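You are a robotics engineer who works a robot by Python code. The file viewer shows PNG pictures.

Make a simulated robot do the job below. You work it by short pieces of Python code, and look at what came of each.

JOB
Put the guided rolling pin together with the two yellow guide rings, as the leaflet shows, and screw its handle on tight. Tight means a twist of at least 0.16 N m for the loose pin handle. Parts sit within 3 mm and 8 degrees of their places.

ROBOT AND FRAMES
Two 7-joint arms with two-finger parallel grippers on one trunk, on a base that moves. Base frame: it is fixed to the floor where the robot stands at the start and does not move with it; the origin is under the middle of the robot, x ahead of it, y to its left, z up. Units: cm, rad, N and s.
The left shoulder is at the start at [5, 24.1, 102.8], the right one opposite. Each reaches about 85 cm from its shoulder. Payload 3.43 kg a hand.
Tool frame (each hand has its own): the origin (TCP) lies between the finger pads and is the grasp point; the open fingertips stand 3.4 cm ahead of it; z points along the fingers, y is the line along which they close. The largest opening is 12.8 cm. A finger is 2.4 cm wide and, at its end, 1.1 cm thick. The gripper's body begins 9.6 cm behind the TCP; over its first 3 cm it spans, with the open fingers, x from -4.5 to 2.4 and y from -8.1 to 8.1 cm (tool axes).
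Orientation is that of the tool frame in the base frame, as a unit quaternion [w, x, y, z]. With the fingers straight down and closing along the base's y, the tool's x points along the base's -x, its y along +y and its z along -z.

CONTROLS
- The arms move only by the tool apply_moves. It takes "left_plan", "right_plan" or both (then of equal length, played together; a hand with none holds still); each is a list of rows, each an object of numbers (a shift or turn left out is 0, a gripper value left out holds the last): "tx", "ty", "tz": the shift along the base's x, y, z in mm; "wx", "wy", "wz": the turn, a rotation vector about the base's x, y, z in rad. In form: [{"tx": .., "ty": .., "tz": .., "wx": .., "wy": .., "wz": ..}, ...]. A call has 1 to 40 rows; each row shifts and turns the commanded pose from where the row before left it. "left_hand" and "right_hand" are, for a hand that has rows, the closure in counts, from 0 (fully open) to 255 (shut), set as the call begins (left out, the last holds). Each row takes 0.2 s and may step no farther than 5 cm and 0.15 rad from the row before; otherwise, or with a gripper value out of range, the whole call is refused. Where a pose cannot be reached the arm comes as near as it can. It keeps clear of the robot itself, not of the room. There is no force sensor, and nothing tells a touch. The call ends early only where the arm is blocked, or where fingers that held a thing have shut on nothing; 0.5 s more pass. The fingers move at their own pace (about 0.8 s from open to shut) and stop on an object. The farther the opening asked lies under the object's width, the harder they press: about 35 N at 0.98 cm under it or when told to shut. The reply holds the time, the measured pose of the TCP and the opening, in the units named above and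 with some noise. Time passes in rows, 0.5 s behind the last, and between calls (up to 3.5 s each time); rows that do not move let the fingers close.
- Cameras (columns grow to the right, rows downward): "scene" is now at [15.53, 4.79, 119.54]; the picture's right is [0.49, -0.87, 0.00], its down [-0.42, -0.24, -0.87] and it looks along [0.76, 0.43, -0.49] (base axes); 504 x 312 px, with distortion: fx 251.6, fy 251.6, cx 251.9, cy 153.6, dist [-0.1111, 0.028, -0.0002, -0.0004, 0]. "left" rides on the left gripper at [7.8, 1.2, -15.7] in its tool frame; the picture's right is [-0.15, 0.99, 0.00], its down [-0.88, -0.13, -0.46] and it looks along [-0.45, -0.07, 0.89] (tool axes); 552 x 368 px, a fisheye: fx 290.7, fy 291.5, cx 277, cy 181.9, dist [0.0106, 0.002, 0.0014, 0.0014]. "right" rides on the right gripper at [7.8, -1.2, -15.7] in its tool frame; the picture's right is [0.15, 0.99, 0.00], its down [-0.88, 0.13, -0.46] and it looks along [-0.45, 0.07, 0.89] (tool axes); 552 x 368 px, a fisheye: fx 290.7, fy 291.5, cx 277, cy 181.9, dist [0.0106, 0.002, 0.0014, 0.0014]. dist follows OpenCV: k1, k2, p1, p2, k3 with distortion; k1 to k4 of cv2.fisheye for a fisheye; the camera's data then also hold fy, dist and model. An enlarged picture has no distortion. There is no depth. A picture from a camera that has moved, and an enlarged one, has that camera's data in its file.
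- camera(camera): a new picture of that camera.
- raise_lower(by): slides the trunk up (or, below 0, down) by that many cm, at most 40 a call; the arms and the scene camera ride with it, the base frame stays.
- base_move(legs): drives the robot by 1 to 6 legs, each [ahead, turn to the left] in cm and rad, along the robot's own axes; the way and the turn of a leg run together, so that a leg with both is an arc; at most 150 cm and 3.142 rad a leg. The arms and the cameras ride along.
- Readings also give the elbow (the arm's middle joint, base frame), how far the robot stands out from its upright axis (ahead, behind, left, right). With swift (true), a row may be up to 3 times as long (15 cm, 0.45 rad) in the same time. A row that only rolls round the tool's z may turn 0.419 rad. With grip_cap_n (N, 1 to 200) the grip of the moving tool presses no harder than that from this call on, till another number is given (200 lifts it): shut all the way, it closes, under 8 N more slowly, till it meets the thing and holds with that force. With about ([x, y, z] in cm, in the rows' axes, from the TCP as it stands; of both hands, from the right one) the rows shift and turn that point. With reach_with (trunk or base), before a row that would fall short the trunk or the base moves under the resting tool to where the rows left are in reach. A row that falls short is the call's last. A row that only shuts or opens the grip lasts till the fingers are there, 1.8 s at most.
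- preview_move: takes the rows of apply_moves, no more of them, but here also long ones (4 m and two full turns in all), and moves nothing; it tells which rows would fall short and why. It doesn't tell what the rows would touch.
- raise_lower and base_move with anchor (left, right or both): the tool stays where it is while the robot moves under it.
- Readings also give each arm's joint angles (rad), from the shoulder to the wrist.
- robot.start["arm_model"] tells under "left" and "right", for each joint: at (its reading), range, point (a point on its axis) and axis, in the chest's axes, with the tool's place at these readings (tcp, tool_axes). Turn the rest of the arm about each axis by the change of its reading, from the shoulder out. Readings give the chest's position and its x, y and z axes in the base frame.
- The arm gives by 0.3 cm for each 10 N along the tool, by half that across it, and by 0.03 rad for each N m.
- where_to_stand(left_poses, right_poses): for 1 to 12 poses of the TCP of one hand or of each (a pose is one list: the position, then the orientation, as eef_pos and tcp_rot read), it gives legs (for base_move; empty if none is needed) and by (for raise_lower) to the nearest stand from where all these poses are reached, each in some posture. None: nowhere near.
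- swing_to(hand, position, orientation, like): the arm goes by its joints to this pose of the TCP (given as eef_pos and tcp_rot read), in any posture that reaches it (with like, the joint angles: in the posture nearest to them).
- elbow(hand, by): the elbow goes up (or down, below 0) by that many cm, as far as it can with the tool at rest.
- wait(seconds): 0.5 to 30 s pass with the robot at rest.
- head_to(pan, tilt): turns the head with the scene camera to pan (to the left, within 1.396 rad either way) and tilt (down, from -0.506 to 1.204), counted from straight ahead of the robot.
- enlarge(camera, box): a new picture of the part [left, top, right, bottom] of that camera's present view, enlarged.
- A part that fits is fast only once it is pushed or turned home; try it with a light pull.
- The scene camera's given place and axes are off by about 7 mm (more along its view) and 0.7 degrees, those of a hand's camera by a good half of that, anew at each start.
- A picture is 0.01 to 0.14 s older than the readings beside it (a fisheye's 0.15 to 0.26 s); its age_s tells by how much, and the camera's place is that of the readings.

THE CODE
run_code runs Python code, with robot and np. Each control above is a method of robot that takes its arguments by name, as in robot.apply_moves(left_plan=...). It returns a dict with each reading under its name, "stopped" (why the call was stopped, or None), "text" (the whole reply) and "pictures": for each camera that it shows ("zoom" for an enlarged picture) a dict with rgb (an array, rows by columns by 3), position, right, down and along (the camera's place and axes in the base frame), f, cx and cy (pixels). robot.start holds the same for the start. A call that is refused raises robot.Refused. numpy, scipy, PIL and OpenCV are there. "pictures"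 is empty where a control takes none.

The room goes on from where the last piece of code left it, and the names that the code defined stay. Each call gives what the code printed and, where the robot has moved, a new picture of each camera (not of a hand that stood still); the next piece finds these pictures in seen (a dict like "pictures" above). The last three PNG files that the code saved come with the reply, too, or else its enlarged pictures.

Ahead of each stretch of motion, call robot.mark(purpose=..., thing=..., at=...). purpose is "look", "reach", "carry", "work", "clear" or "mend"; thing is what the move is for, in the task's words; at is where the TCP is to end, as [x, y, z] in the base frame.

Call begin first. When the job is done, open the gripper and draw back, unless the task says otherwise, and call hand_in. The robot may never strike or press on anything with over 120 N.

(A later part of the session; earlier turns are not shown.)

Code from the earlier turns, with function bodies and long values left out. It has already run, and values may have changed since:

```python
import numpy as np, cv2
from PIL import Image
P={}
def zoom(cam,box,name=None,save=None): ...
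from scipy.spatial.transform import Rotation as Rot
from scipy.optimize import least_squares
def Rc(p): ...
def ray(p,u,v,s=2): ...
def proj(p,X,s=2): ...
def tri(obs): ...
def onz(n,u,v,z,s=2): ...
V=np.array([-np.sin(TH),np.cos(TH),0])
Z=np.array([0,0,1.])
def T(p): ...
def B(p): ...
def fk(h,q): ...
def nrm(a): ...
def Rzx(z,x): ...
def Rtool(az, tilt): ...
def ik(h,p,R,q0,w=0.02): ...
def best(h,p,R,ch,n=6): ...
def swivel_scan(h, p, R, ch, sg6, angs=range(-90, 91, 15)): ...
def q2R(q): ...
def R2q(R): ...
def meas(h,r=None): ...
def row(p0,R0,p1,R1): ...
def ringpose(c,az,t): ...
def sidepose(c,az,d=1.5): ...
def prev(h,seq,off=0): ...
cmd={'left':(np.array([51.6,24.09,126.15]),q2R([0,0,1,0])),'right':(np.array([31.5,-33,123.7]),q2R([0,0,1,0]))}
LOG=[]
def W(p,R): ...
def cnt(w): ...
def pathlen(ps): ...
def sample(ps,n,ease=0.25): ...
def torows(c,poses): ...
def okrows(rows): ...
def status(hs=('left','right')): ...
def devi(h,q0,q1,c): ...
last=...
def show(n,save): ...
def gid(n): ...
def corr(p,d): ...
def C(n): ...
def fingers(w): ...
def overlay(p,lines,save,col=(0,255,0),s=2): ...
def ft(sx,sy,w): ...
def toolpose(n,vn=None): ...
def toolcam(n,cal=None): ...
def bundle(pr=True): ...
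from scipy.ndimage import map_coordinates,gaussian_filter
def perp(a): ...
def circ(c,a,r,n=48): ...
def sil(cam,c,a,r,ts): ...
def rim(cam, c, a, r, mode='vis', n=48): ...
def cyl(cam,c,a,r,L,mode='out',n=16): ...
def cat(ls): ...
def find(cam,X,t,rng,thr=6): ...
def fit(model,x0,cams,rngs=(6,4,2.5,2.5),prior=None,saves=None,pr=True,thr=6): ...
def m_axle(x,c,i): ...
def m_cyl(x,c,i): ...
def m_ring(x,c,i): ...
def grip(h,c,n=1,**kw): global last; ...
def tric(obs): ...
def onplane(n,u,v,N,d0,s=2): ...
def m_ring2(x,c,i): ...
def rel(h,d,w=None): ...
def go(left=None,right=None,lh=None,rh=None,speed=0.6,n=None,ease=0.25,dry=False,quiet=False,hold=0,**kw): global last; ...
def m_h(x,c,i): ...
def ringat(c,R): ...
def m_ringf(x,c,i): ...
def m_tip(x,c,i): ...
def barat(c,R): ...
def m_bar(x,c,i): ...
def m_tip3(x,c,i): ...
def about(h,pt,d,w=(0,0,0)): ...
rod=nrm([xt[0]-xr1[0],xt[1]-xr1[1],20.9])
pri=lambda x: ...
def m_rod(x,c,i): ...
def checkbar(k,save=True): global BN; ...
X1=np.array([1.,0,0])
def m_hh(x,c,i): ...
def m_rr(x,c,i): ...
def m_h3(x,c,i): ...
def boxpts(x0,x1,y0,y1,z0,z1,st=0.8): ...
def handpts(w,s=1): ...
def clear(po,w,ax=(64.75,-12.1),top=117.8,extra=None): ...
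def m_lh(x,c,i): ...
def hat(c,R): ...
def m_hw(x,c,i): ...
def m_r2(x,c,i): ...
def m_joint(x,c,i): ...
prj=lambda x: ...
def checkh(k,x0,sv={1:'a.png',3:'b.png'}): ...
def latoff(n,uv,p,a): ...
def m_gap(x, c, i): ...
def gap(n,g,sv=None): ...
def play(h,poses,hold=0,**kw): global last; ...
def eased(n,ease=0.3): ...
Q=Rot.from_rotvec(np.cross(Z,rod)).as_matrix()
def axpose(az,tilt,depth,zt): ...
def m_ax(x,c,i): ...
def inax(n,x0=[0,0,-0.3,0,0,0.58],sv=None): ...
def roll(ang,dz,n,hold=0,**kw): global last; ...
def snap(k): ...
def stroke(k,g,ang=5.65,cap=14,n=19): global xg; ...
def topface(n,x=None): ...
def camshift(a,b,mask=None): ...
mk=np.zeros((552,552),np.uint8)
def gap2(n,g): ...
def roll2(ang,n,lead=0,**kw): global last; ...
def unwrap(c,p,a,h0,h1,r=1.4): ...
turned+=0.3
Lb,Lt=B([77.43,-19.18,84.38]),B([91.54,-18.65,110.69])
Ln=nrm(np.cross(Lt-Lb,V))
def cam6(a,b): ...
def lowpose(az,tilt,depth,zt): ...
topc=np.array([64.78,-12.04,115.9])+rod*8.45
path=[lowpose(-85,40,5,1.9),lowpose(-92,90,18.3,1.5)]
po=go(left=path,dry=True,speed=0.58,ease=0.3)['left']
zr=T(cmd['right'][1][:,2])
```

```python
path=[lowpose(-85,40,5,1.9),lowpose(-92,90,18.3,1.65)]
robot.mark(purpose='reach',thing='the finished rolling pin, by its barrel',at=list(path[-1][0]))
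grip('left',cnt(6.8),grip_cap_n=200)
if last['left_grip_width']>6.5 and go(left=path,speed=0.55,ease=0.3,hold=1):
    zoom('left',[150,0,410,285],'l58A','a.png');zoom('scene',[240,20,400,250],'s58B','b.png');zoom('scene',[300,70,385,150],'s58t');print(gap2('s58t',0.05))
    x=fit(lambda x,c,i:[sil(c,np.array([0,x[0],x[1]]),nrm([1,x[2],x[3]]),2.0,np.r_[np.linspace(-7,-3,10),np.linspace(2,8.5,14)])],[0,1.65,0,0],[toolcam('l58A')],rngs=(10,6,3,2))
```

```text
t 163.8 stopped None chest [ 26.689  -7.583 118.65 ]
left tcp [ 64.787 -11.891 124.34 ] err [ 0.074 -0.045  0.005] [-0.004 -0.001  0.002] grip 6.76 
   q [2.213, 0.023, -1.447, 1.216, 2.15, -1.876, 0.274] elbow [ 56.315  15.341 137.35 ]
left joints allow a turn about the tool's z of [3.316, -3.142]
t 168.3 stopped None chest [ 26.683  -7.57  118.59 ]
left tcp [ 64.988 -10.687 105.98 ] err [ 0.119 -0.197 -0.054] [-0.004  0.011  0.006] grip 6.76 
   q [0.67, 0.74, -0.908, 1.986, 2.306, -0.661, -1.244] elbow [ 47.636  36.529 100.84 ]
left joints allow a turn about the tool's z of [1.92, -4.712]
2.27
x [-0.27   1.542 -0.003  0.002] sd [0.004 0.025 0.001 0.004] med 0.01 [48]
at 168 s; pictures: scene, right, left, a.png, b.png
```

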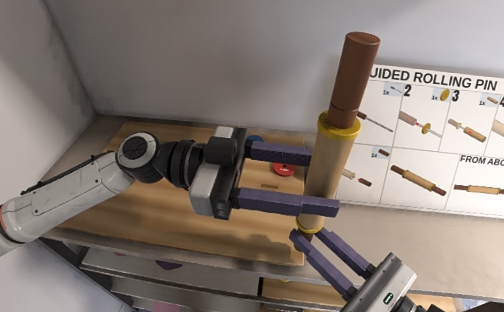

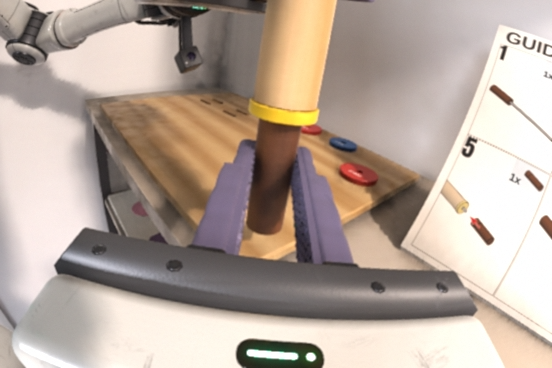

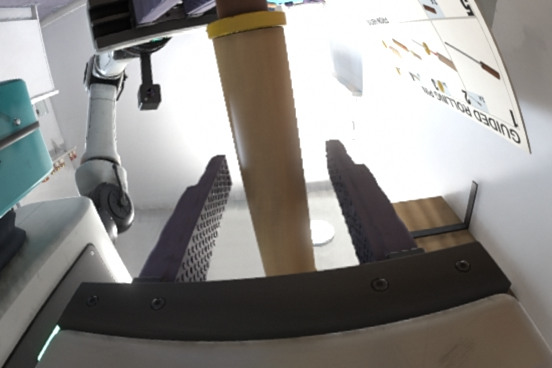

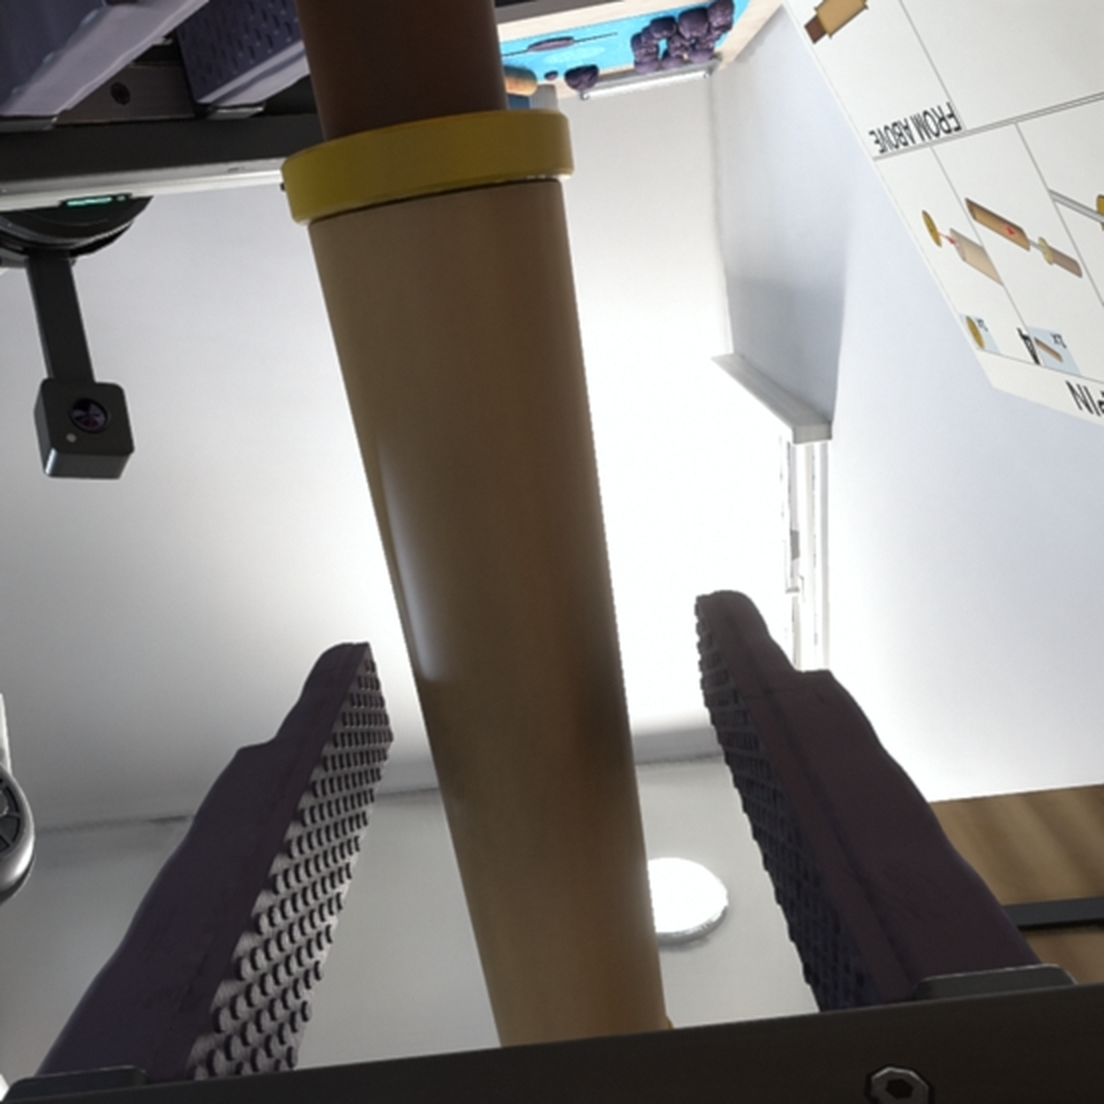

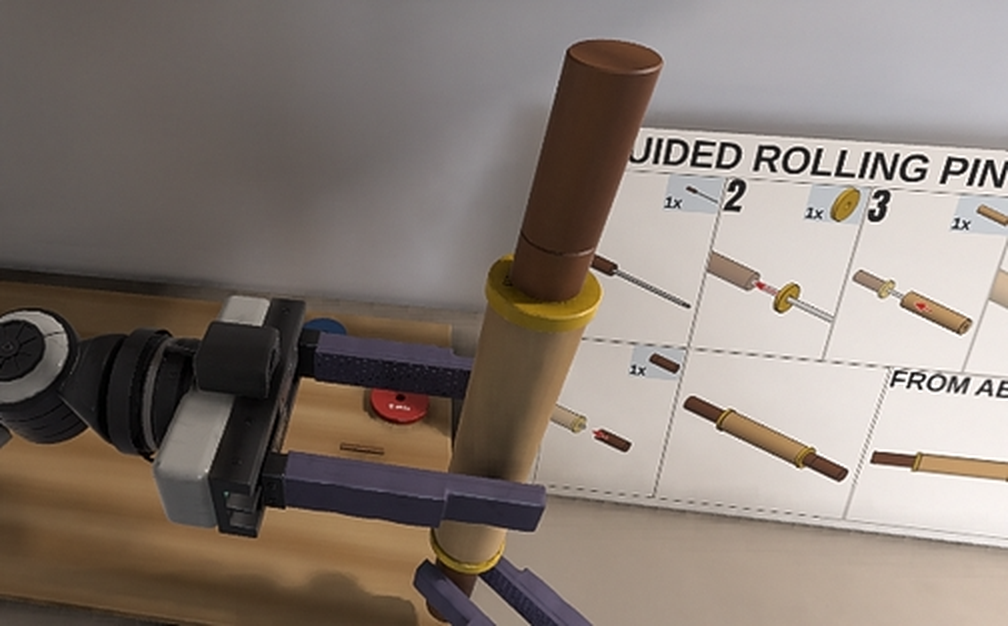

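```python
go(left=[rel('left',[-0.2,0.05,0])],lh=255,n=2,hold=4)
def pinfit(n,x0=[0,1.6,0,0,9.0],sv=None):
    def m(x,c,i):
        a=nrm([1,x[2],x[3]]);p=np.array([0,x[0],x[1]])
        return [sil(c,p,a,2.0,np.r_[np.linspace(-7,-3,10),np.linspace(2.5,8.5,14)]),rim(c,p+a*(x[4]+0.74),a,2.2,'out')]
    return fit(m,x0,[toolcam(n)],rngs=(10,6,3,2),saves={0:sv} if sv else None)
zoom('left',[150,0,410,285],'l59A');xp=pinfit('l59A')
if 3.6<last['left_grip_width']<3.98:
    robot.mark(purpose='clear',thing='the fixed handle of the rolling pin',at=list(rel('right',-7*zr+[0,0,1.5])[0]))
    grip('right',cnt(5.5),n=2)
    zoom('left',[150,0,410,285],'l60A');xp2=pinfit('l60A',list(xp),'a.png');status(['left'])
```

```text
t 169.6 stopped None chest [ 26.683  -7.57  118.59 ]
left tcp [ 64.671 -10.663 106.01 ] err [ 0.002 -0.223 -0.024] [-0.003  0.006 -0.   ] grip 3.83 
   q [0.667, 0.744, -0.904, 1.993, 2.304, -0.661, -1.246] elbow [ 47.283  36.333 100.72 ]
left joints allow a turn about the tool's z of [1.92, -4.712]
x [-0.012  1.558 -0.003  0.006  8.76 ] sd [0.004 0.026 0.001 0.004 0.005] med 0.21 [70]
t 170.8 stopped None chest [ 26.683  -7.57  118.59 ]
right tcp [ 63.207 -13.499  92.94 ] err [ 0.112  0.062 -0.06 ] [ 0.001  0.003 -0.002] grip 5.45 
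   q [-0.293, 0.775, -0.567, 2.244, -2.878, -0.042, 0.161] elbow [ 26.686 -52.425  96.07 ]
right joints allow a turn about the tool's z of [3.84, -3.142]
x [-0.012  1.558 -0.002  0.006  8.849] sd [0.004 0.025 0.001 0.003 0.005] med 0.04 [70]
t 170.8 stopped None chest [ 26.683  -7.57  118.59 ]
left tcp [ 64.83  -10.586 105.91 ] err [ 0.161 -0.147 -0.124] [-0.001  0.006  0.002] grip 3.83 
   q [0.667, 0.744, -0.906, 1.993, 2.302, -0.661, -1.246] elbow [ 47.283  36.333 100.72 ]
right joints allow a turn about the tool's z of [3.84, -3.142]
at 171 s; pictures: scene, right, left, a.png
```

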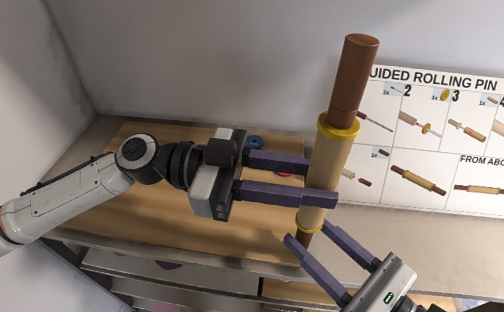

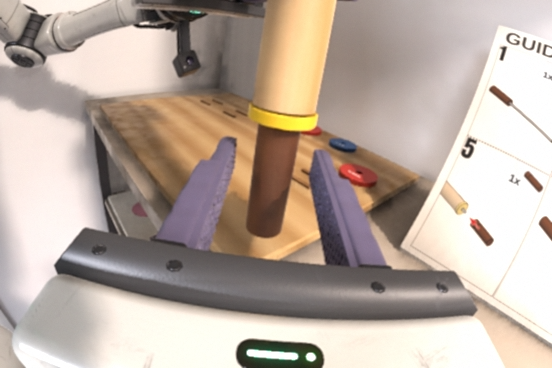

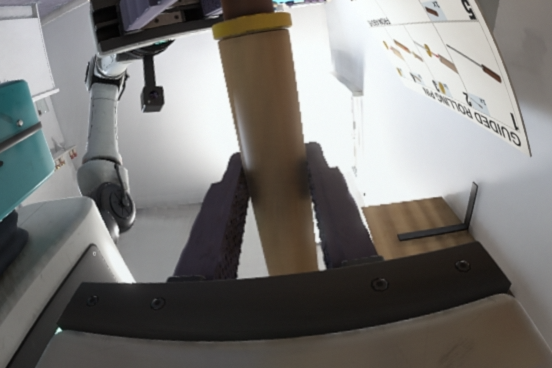

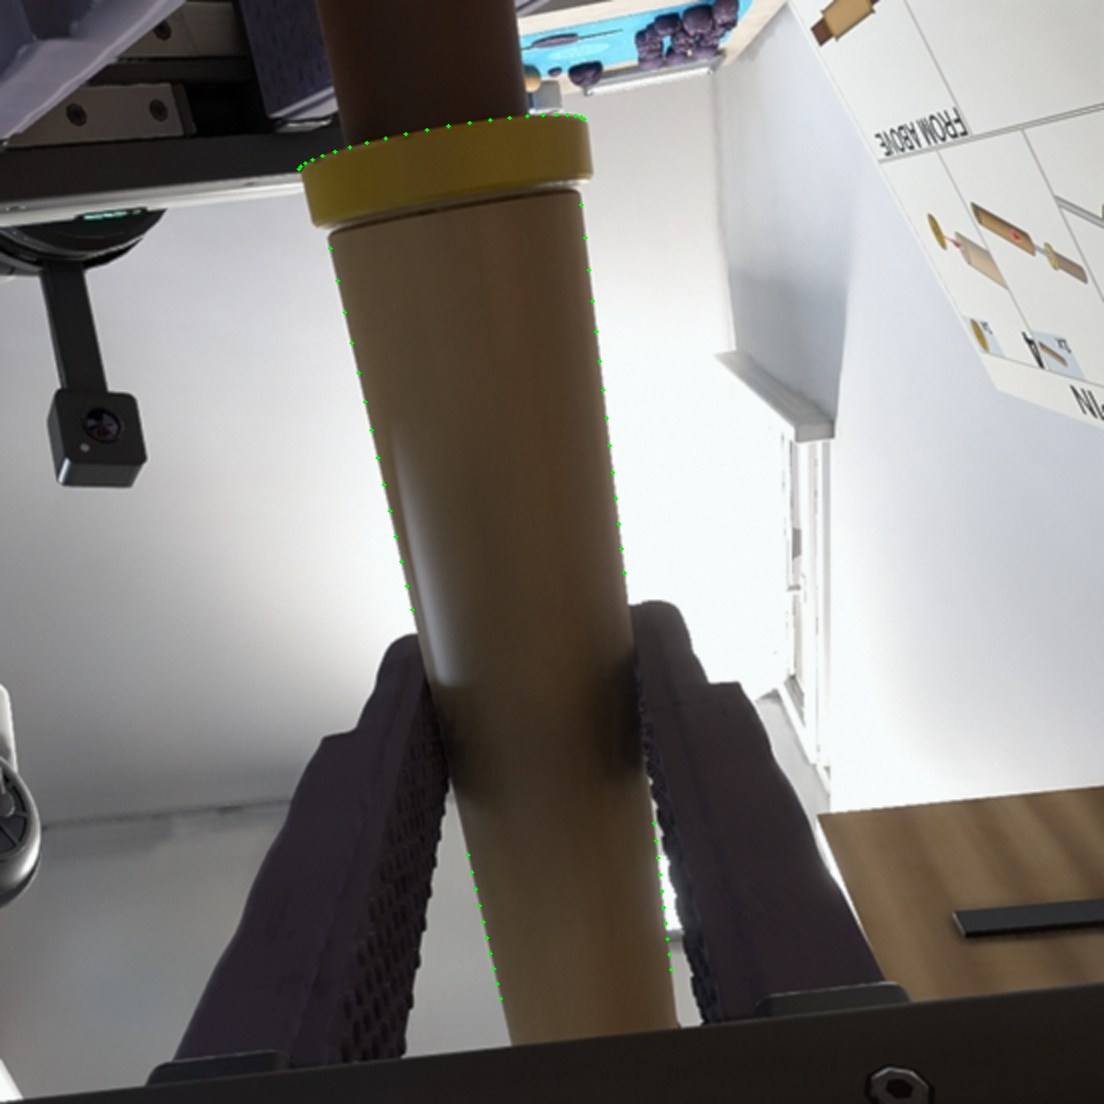

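```python
go(right=[rel('right',-7*zr+[0,0,1.5])],n=6,ease=0.4)
Fl=Rot.from_rotvec([0,0,np.pi]).as_matrix()
def pinat(c,az,tilt): R=Rtool(az,tilt)@Fl;return W(np.array(c)-1.56*R[:,2],R)
path=[pinat([70,1,103.5],-91,48),pinat([74.5,11.5,93],-90,3),pinat([74.5,12,88.0],-90,0)]
po=go(left=path,dry=True,speed=0.45,ease=0.35)['left']
ends=np.array([np.r_[T(p+R@[18.3,0,1.56]),T(p+R@[-18.7,0,1.56]),T(p+R@[10.7,1.2,-17])] for p,R in po]);print(np.round(ends[::3],1))
assert ends[:,[2,5,8]].min()>86.8 and not last['stopped']
robot.mark(purpose='carry',thing='the finished rolling pin',at=list(pinat([74.5,12,87.35],-90,0)[0]))
if go(left=path,speed=0.45,ease=0.35,hold=1):
    zoom('left',[150,0,410,285],'l61A');xp=pinfit('l61A',list(xp2));zoom('scene',[95,150,300,245],'s61A','a.png');zoom('right',[160,70,380,200],'r61A','b.png')
    p,R=toolpose('l61A');a=nrm([1,xp[2],xp[3]]);print('ring centres',[T(p+R@(np.array([0,xp[0],xp[1]])+a*s)) for s in(9.2,-9.7)])
```

```text
t 172.4 stopped None chest [ 26.764  -7.543 118.59 ]
right tcp [ 58.362 -18.803  94.45 ] err [-0.049 -0.041 -0.05 ] [-0.001  0.004 -0.   ] grip 5.45 
   q [-0.621, 1.004, -0.356, 2.365, -2.592, -0.236, -0.075] elbow [ 23.386 -57.397 103.35 ]
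right joints allow a turn about the tool's z of [3.665, -3.142]
25 every row is in reach
[[ 64.7 -12.   87.7  64.6 -11.8 124.7  66.5   6.6  95.3]
 [ 65.5  -8.6  87.6  65.3 -11.8 124.5  67.2   9.2  96.8]
 [ 67.   -1.5  87.7  66.7 -11.7 123.3  68.6  14.2 100.2]
 [ 69.1   8.3  88.8  68.7 -11.7 120.   70.6  19.8 105.3]
 [ 71.2  17.4  90.9  70.9 -11.1 114.4  72.5  23.4 110. ]
 [ 73.4  25.1  92.1  73.2  -9.2 105.8  74.7  24.9 112.1]
 [ 74.5  29.3  92.2  74.4  -7.5  96.4  75.7  23.8 111.5]
 [ 74.5  30.2  89.7  74.5  -6.8  90.3  75.7  22.9 108.4]
 [ 74.5  30.3  88.   74.5  -6.7  88.   75.7  22.7 106.6]]
t 178.4 stopped None chest [ 26.746  -7.569 118.7  ]
left tcp [74.587 11.966 89.63 ] err [ 0.087 -0.034  0.07 ] [-0.01   0.     0.004] grip 3.83 
   q [1.381, 0.721, -1.485, 1.688, 1.428, -1.541, -0.604] elbow [ 56.038  35.724 114.07 ]
left joints allow a turn about the tool's z of [2.269, -3.665]
x [ 0.003  1.452 -0.002  0.006  8.815] sd [0.004 0.027 0.001 0.004 0.005] med 0.16 [69]
ring centres [array([74.499, 21.12 , 87.929]), array([74.597,  2.222, 88.195])]
at 178 s; pictures: scene, right, left, a.png, b.png
```

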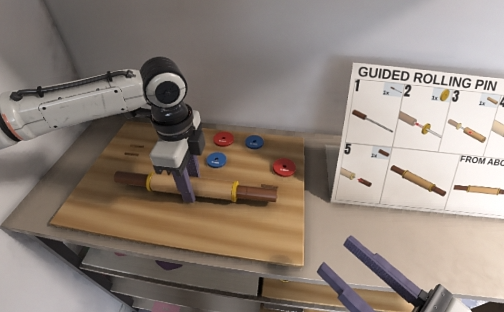

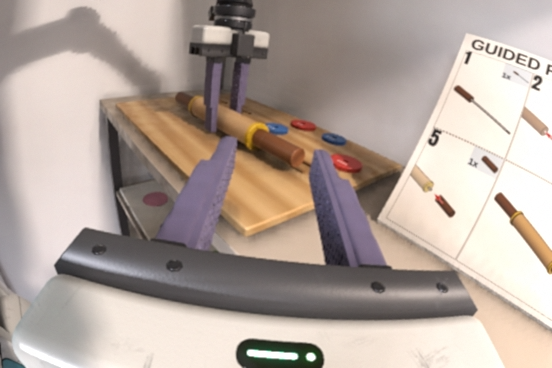

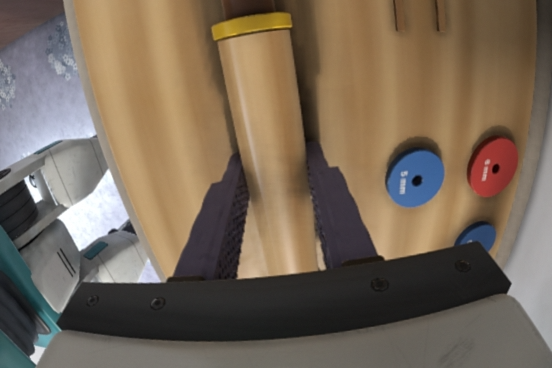

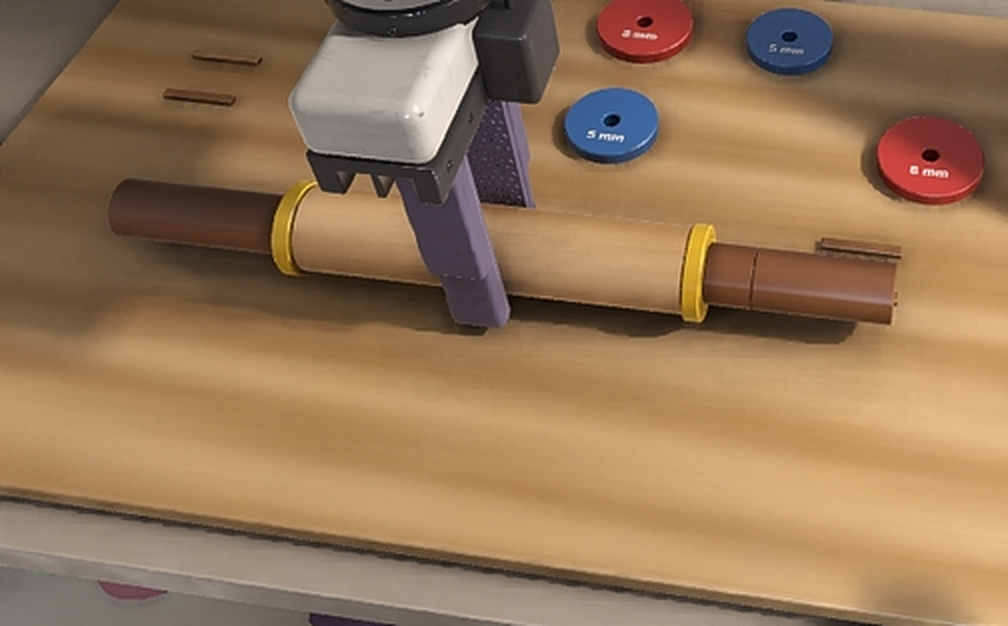

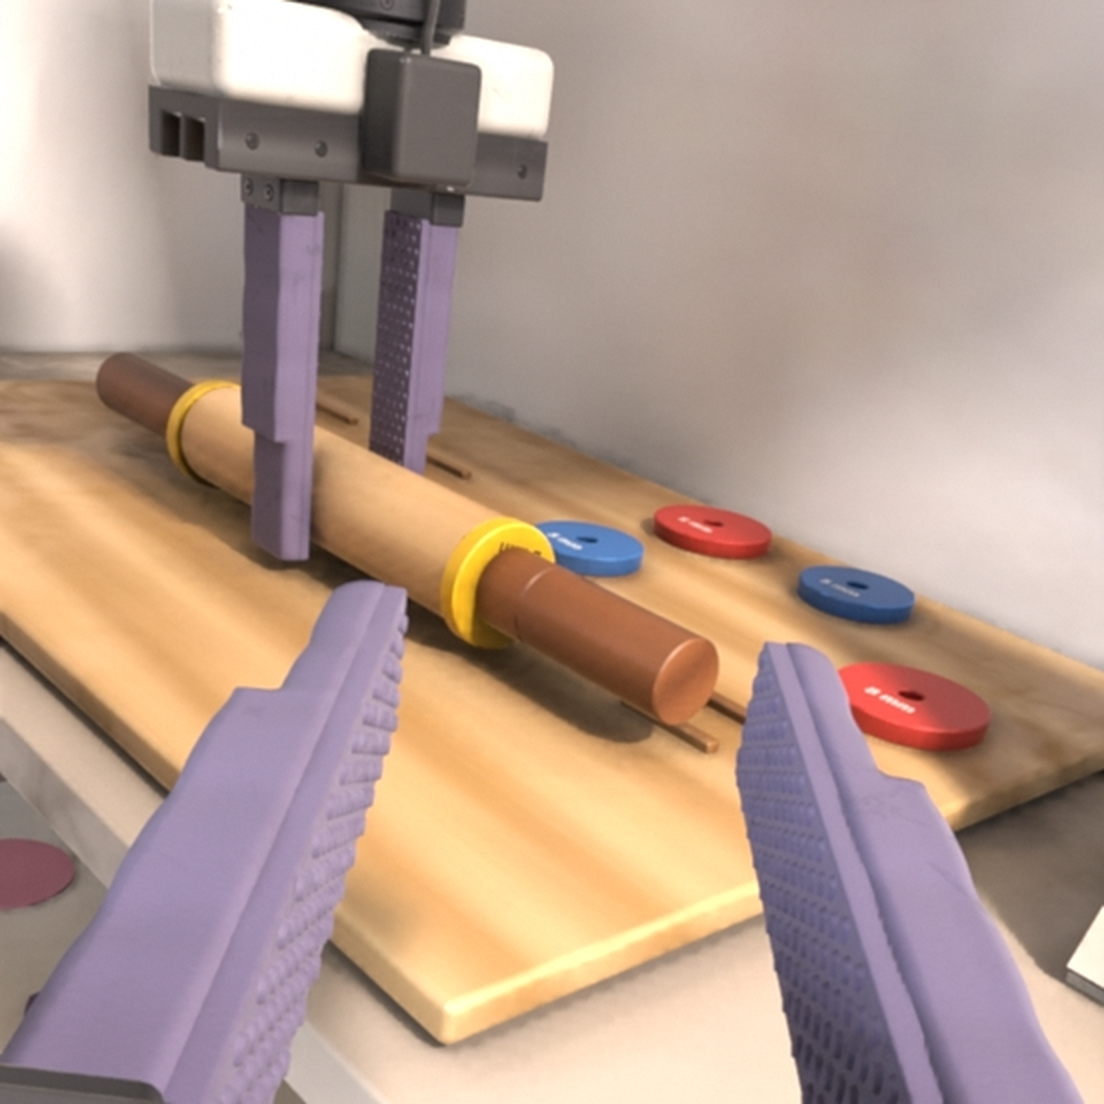

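```python
go(left=[rel('left',[0,0,-0.66],[0.012,0,0])],n=4,ease=0.4)
robot.mark(purpose='clear',thing='the finished rolling pin',at=list(rel('left',[-5,2,14])[0]))
grip('left',cnt(7.0),n=3)
zoom('left',[150,0,410,285],'l62A');xp3=pinfit('l62A',list(xp),'a.png');zoom('scene',[95,150,300,245],'s62A','b.png')
```

```text
t 180.1 stopped None chest [ 26.714  -7.569 118.7  ]
left tcp [74.571 11.981 88.95 ] err [ 0.071 -0.019  0.05 ] [-0.012  0.003  0.004] grip 3.83 
   q [1.37, 0.712, -1.494, 1.681, 1.414, -1.536, -0.602] elbow [ 55.87   35.242 113.7  ]
left joints allow a turn about the tool's z of [2.269, -3.665]
t 181.3 stopped None chest [ 26.724  -7.572 118.69 ]
left tcp [74.408 12.062 88.81 ] err [-0.092  0.062 -0.09 ] [-0.     0.001  0.004] grip 6.93 
   q [1.372, 0.709, -1.497, 1.679, 1.41, -1.541, -0.599] elbow [ 55.947  35.187 113.8  ]
left joints allow a turn about the tool's z of [2.269, -3.665]
x [0.043 1.751 0.003 0.047 8.755] sd [0.004 0.034 0.001 0.004 0.005] med 0.26 [56]
at 181 s; pictures: scene, left, a.png, b.png
```

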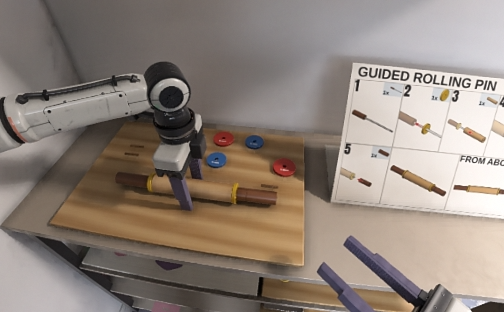

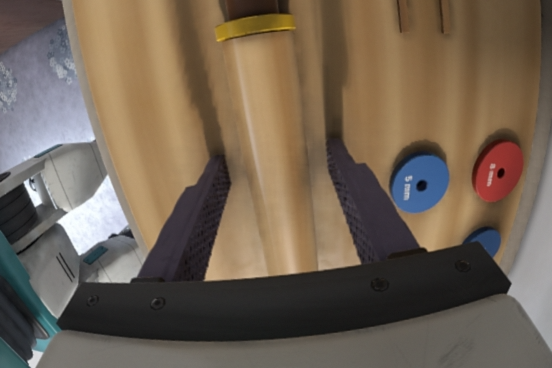

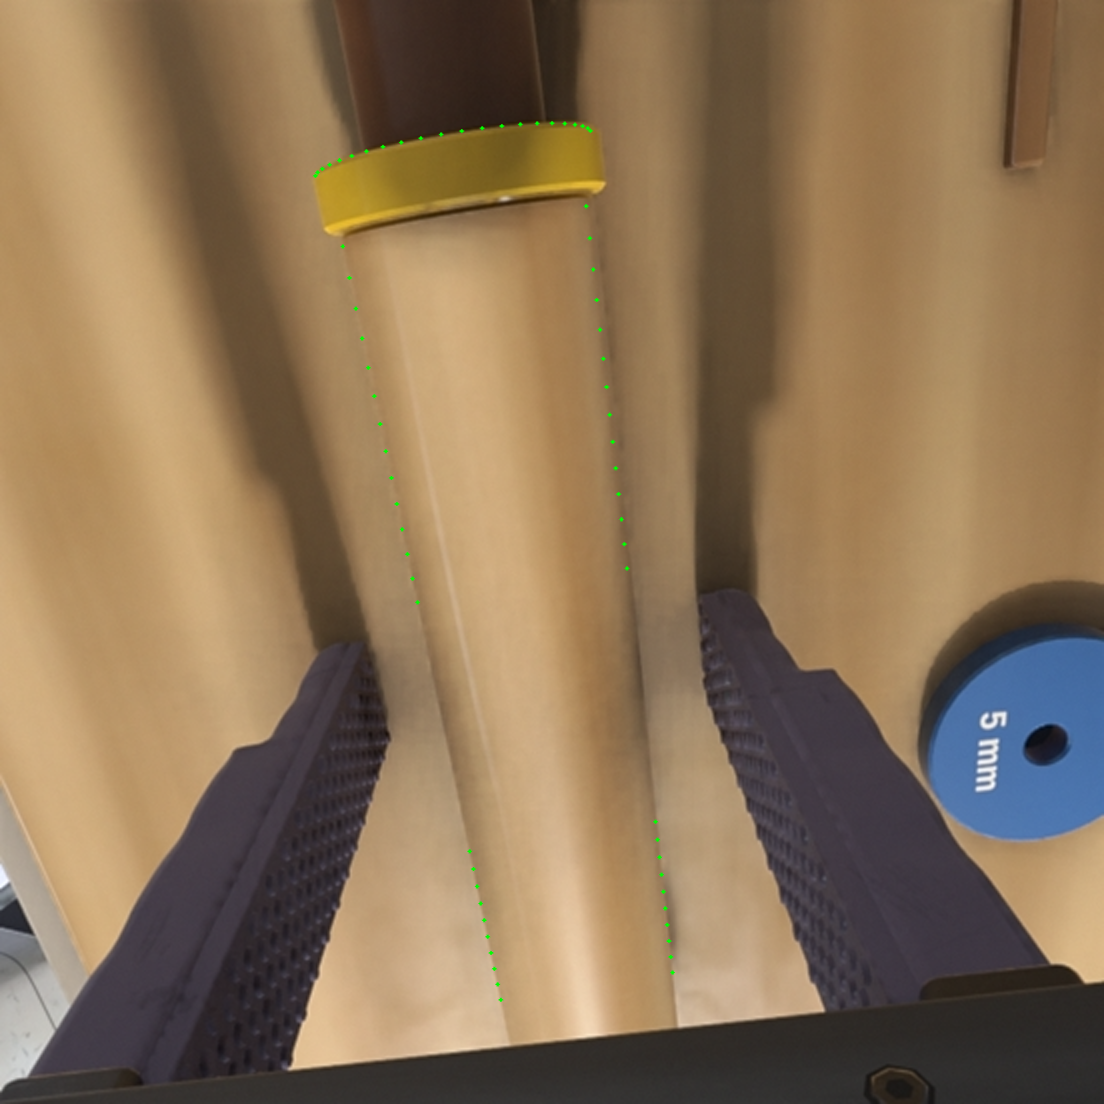

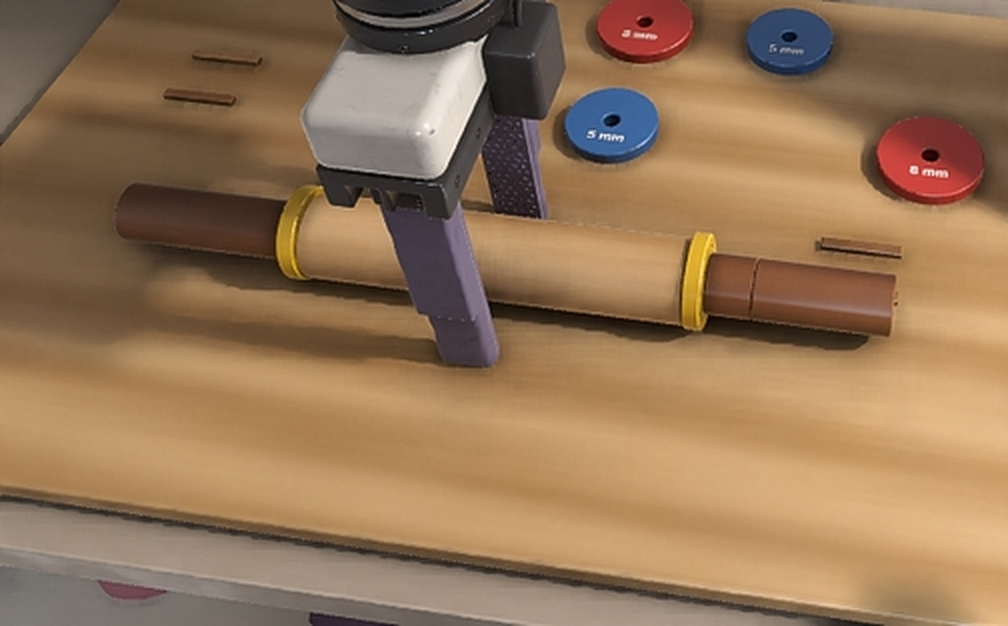

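```python
go(left=[rel('left',[0,0,6.5]),rel('left',[-5,2,14])],speed=0.5,ease=0.35,hold=2)
status()
zoom('scene',[95,150,300,245],'s63A','a.png')
```

```text
t 183.2 stopped None chest [ 26.611  -7.496 118.59 ]
left tcp [ 69.551  14.03  102.89 ] err [ 0.051  0.03  -0.01 ] [-0.005 -0.002  0.004] grip 6.93 
   q [1.604, 0.841, -1.354, 1.897, 1.665, -1.799, -0.499] elbow [ 53.664  38.626 119.78 ]
left joints allow a turn about the tool's z of [2.443, -3.491]
t 183.2 stopped None chest [ 26.611  -7.496 118.59 ]
left tcp [ 69.551  14.03  102.89 ] err [ 0.051  0.03  -0.01 ] [-0.005 -0.002  0.004] grip 6.93 
   q [1.604, 0.841, -1.354, 1.897, 1.665, -1.799, -0.499] elbow [ 53.664  38.626 119.78 ]
right tcp [ 58.356 -18.791  94.44 ] err [-0.055 -0.028 -0.06 ] [-0.001  0.004 -0.   ] grip 5.45 
   q [-0.62, 1.002, -0.358, 2.363, -2.594, -0.237, -0.075] elbow [ 22.922 -57.548 102.99 ]
left joints allow a turn about the tool's z of [2.443, -3.491]
at 183 s; pictures: scene, left, a.png
```

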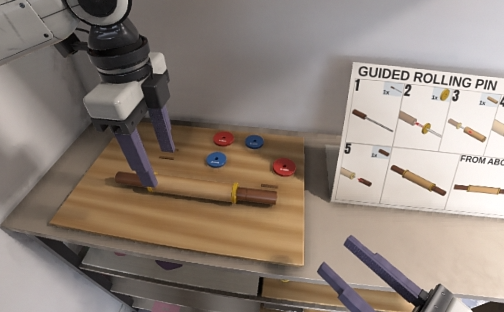

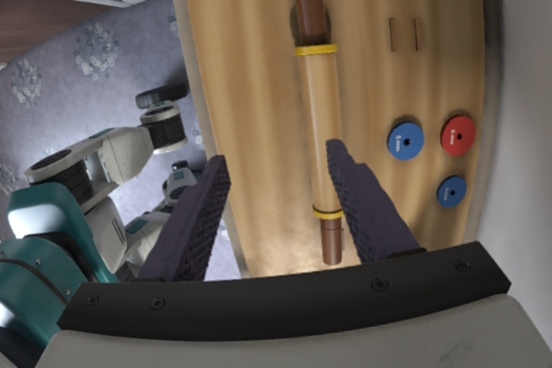

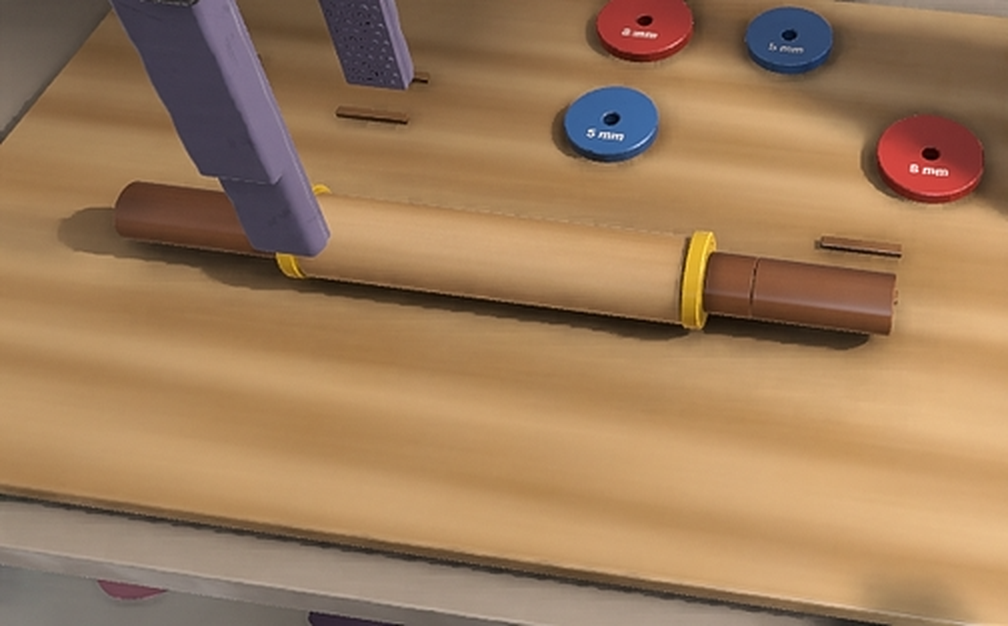

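```python
import cv2
zoom('scene',[95,150,300,245],'s64A','a.png')
def g(n):
    p=P[n]
    return (p['rgb'] if isinstance(p,dict) else p)
def ring(n):
    im=g(n).astype(float)
    h=cv2.cvtColor(g(n).astype(np.uint8),cv2.COLOR_RGB2HSV)
    m=(h[...,0]>19)&(h[...,0]<32)&(h[...,1]>185)&(h[...,2]>110)
    m[:,:int(m.shape[1]*0.55)]=0
    y,x=np.nonzero(m)
    return x.mean().round(1),y.mean().round(1),len(x)
for n in ['s62A','s63A','s64A']:
    print(n,g(n).shape,ring(n))
```

```text
s62A (313, 504, 3) (np.float64(347.2), np.float64(139.0), 311)
s63A (313, 504, 3) (np.float64(347.0), np.float64(138.5), 309)
s64A (313, 504, 3) (np.float64(346.9), np.float64(138.6), 309)
at 183 s; pictures: a.png
```

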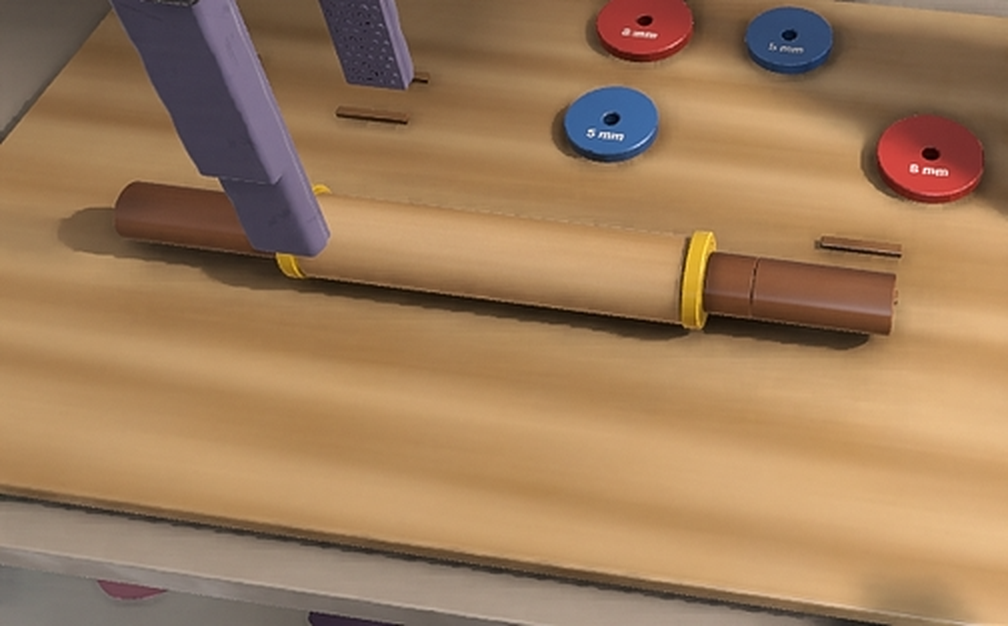

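Request:
hand_in()

```text
Handed in.
```

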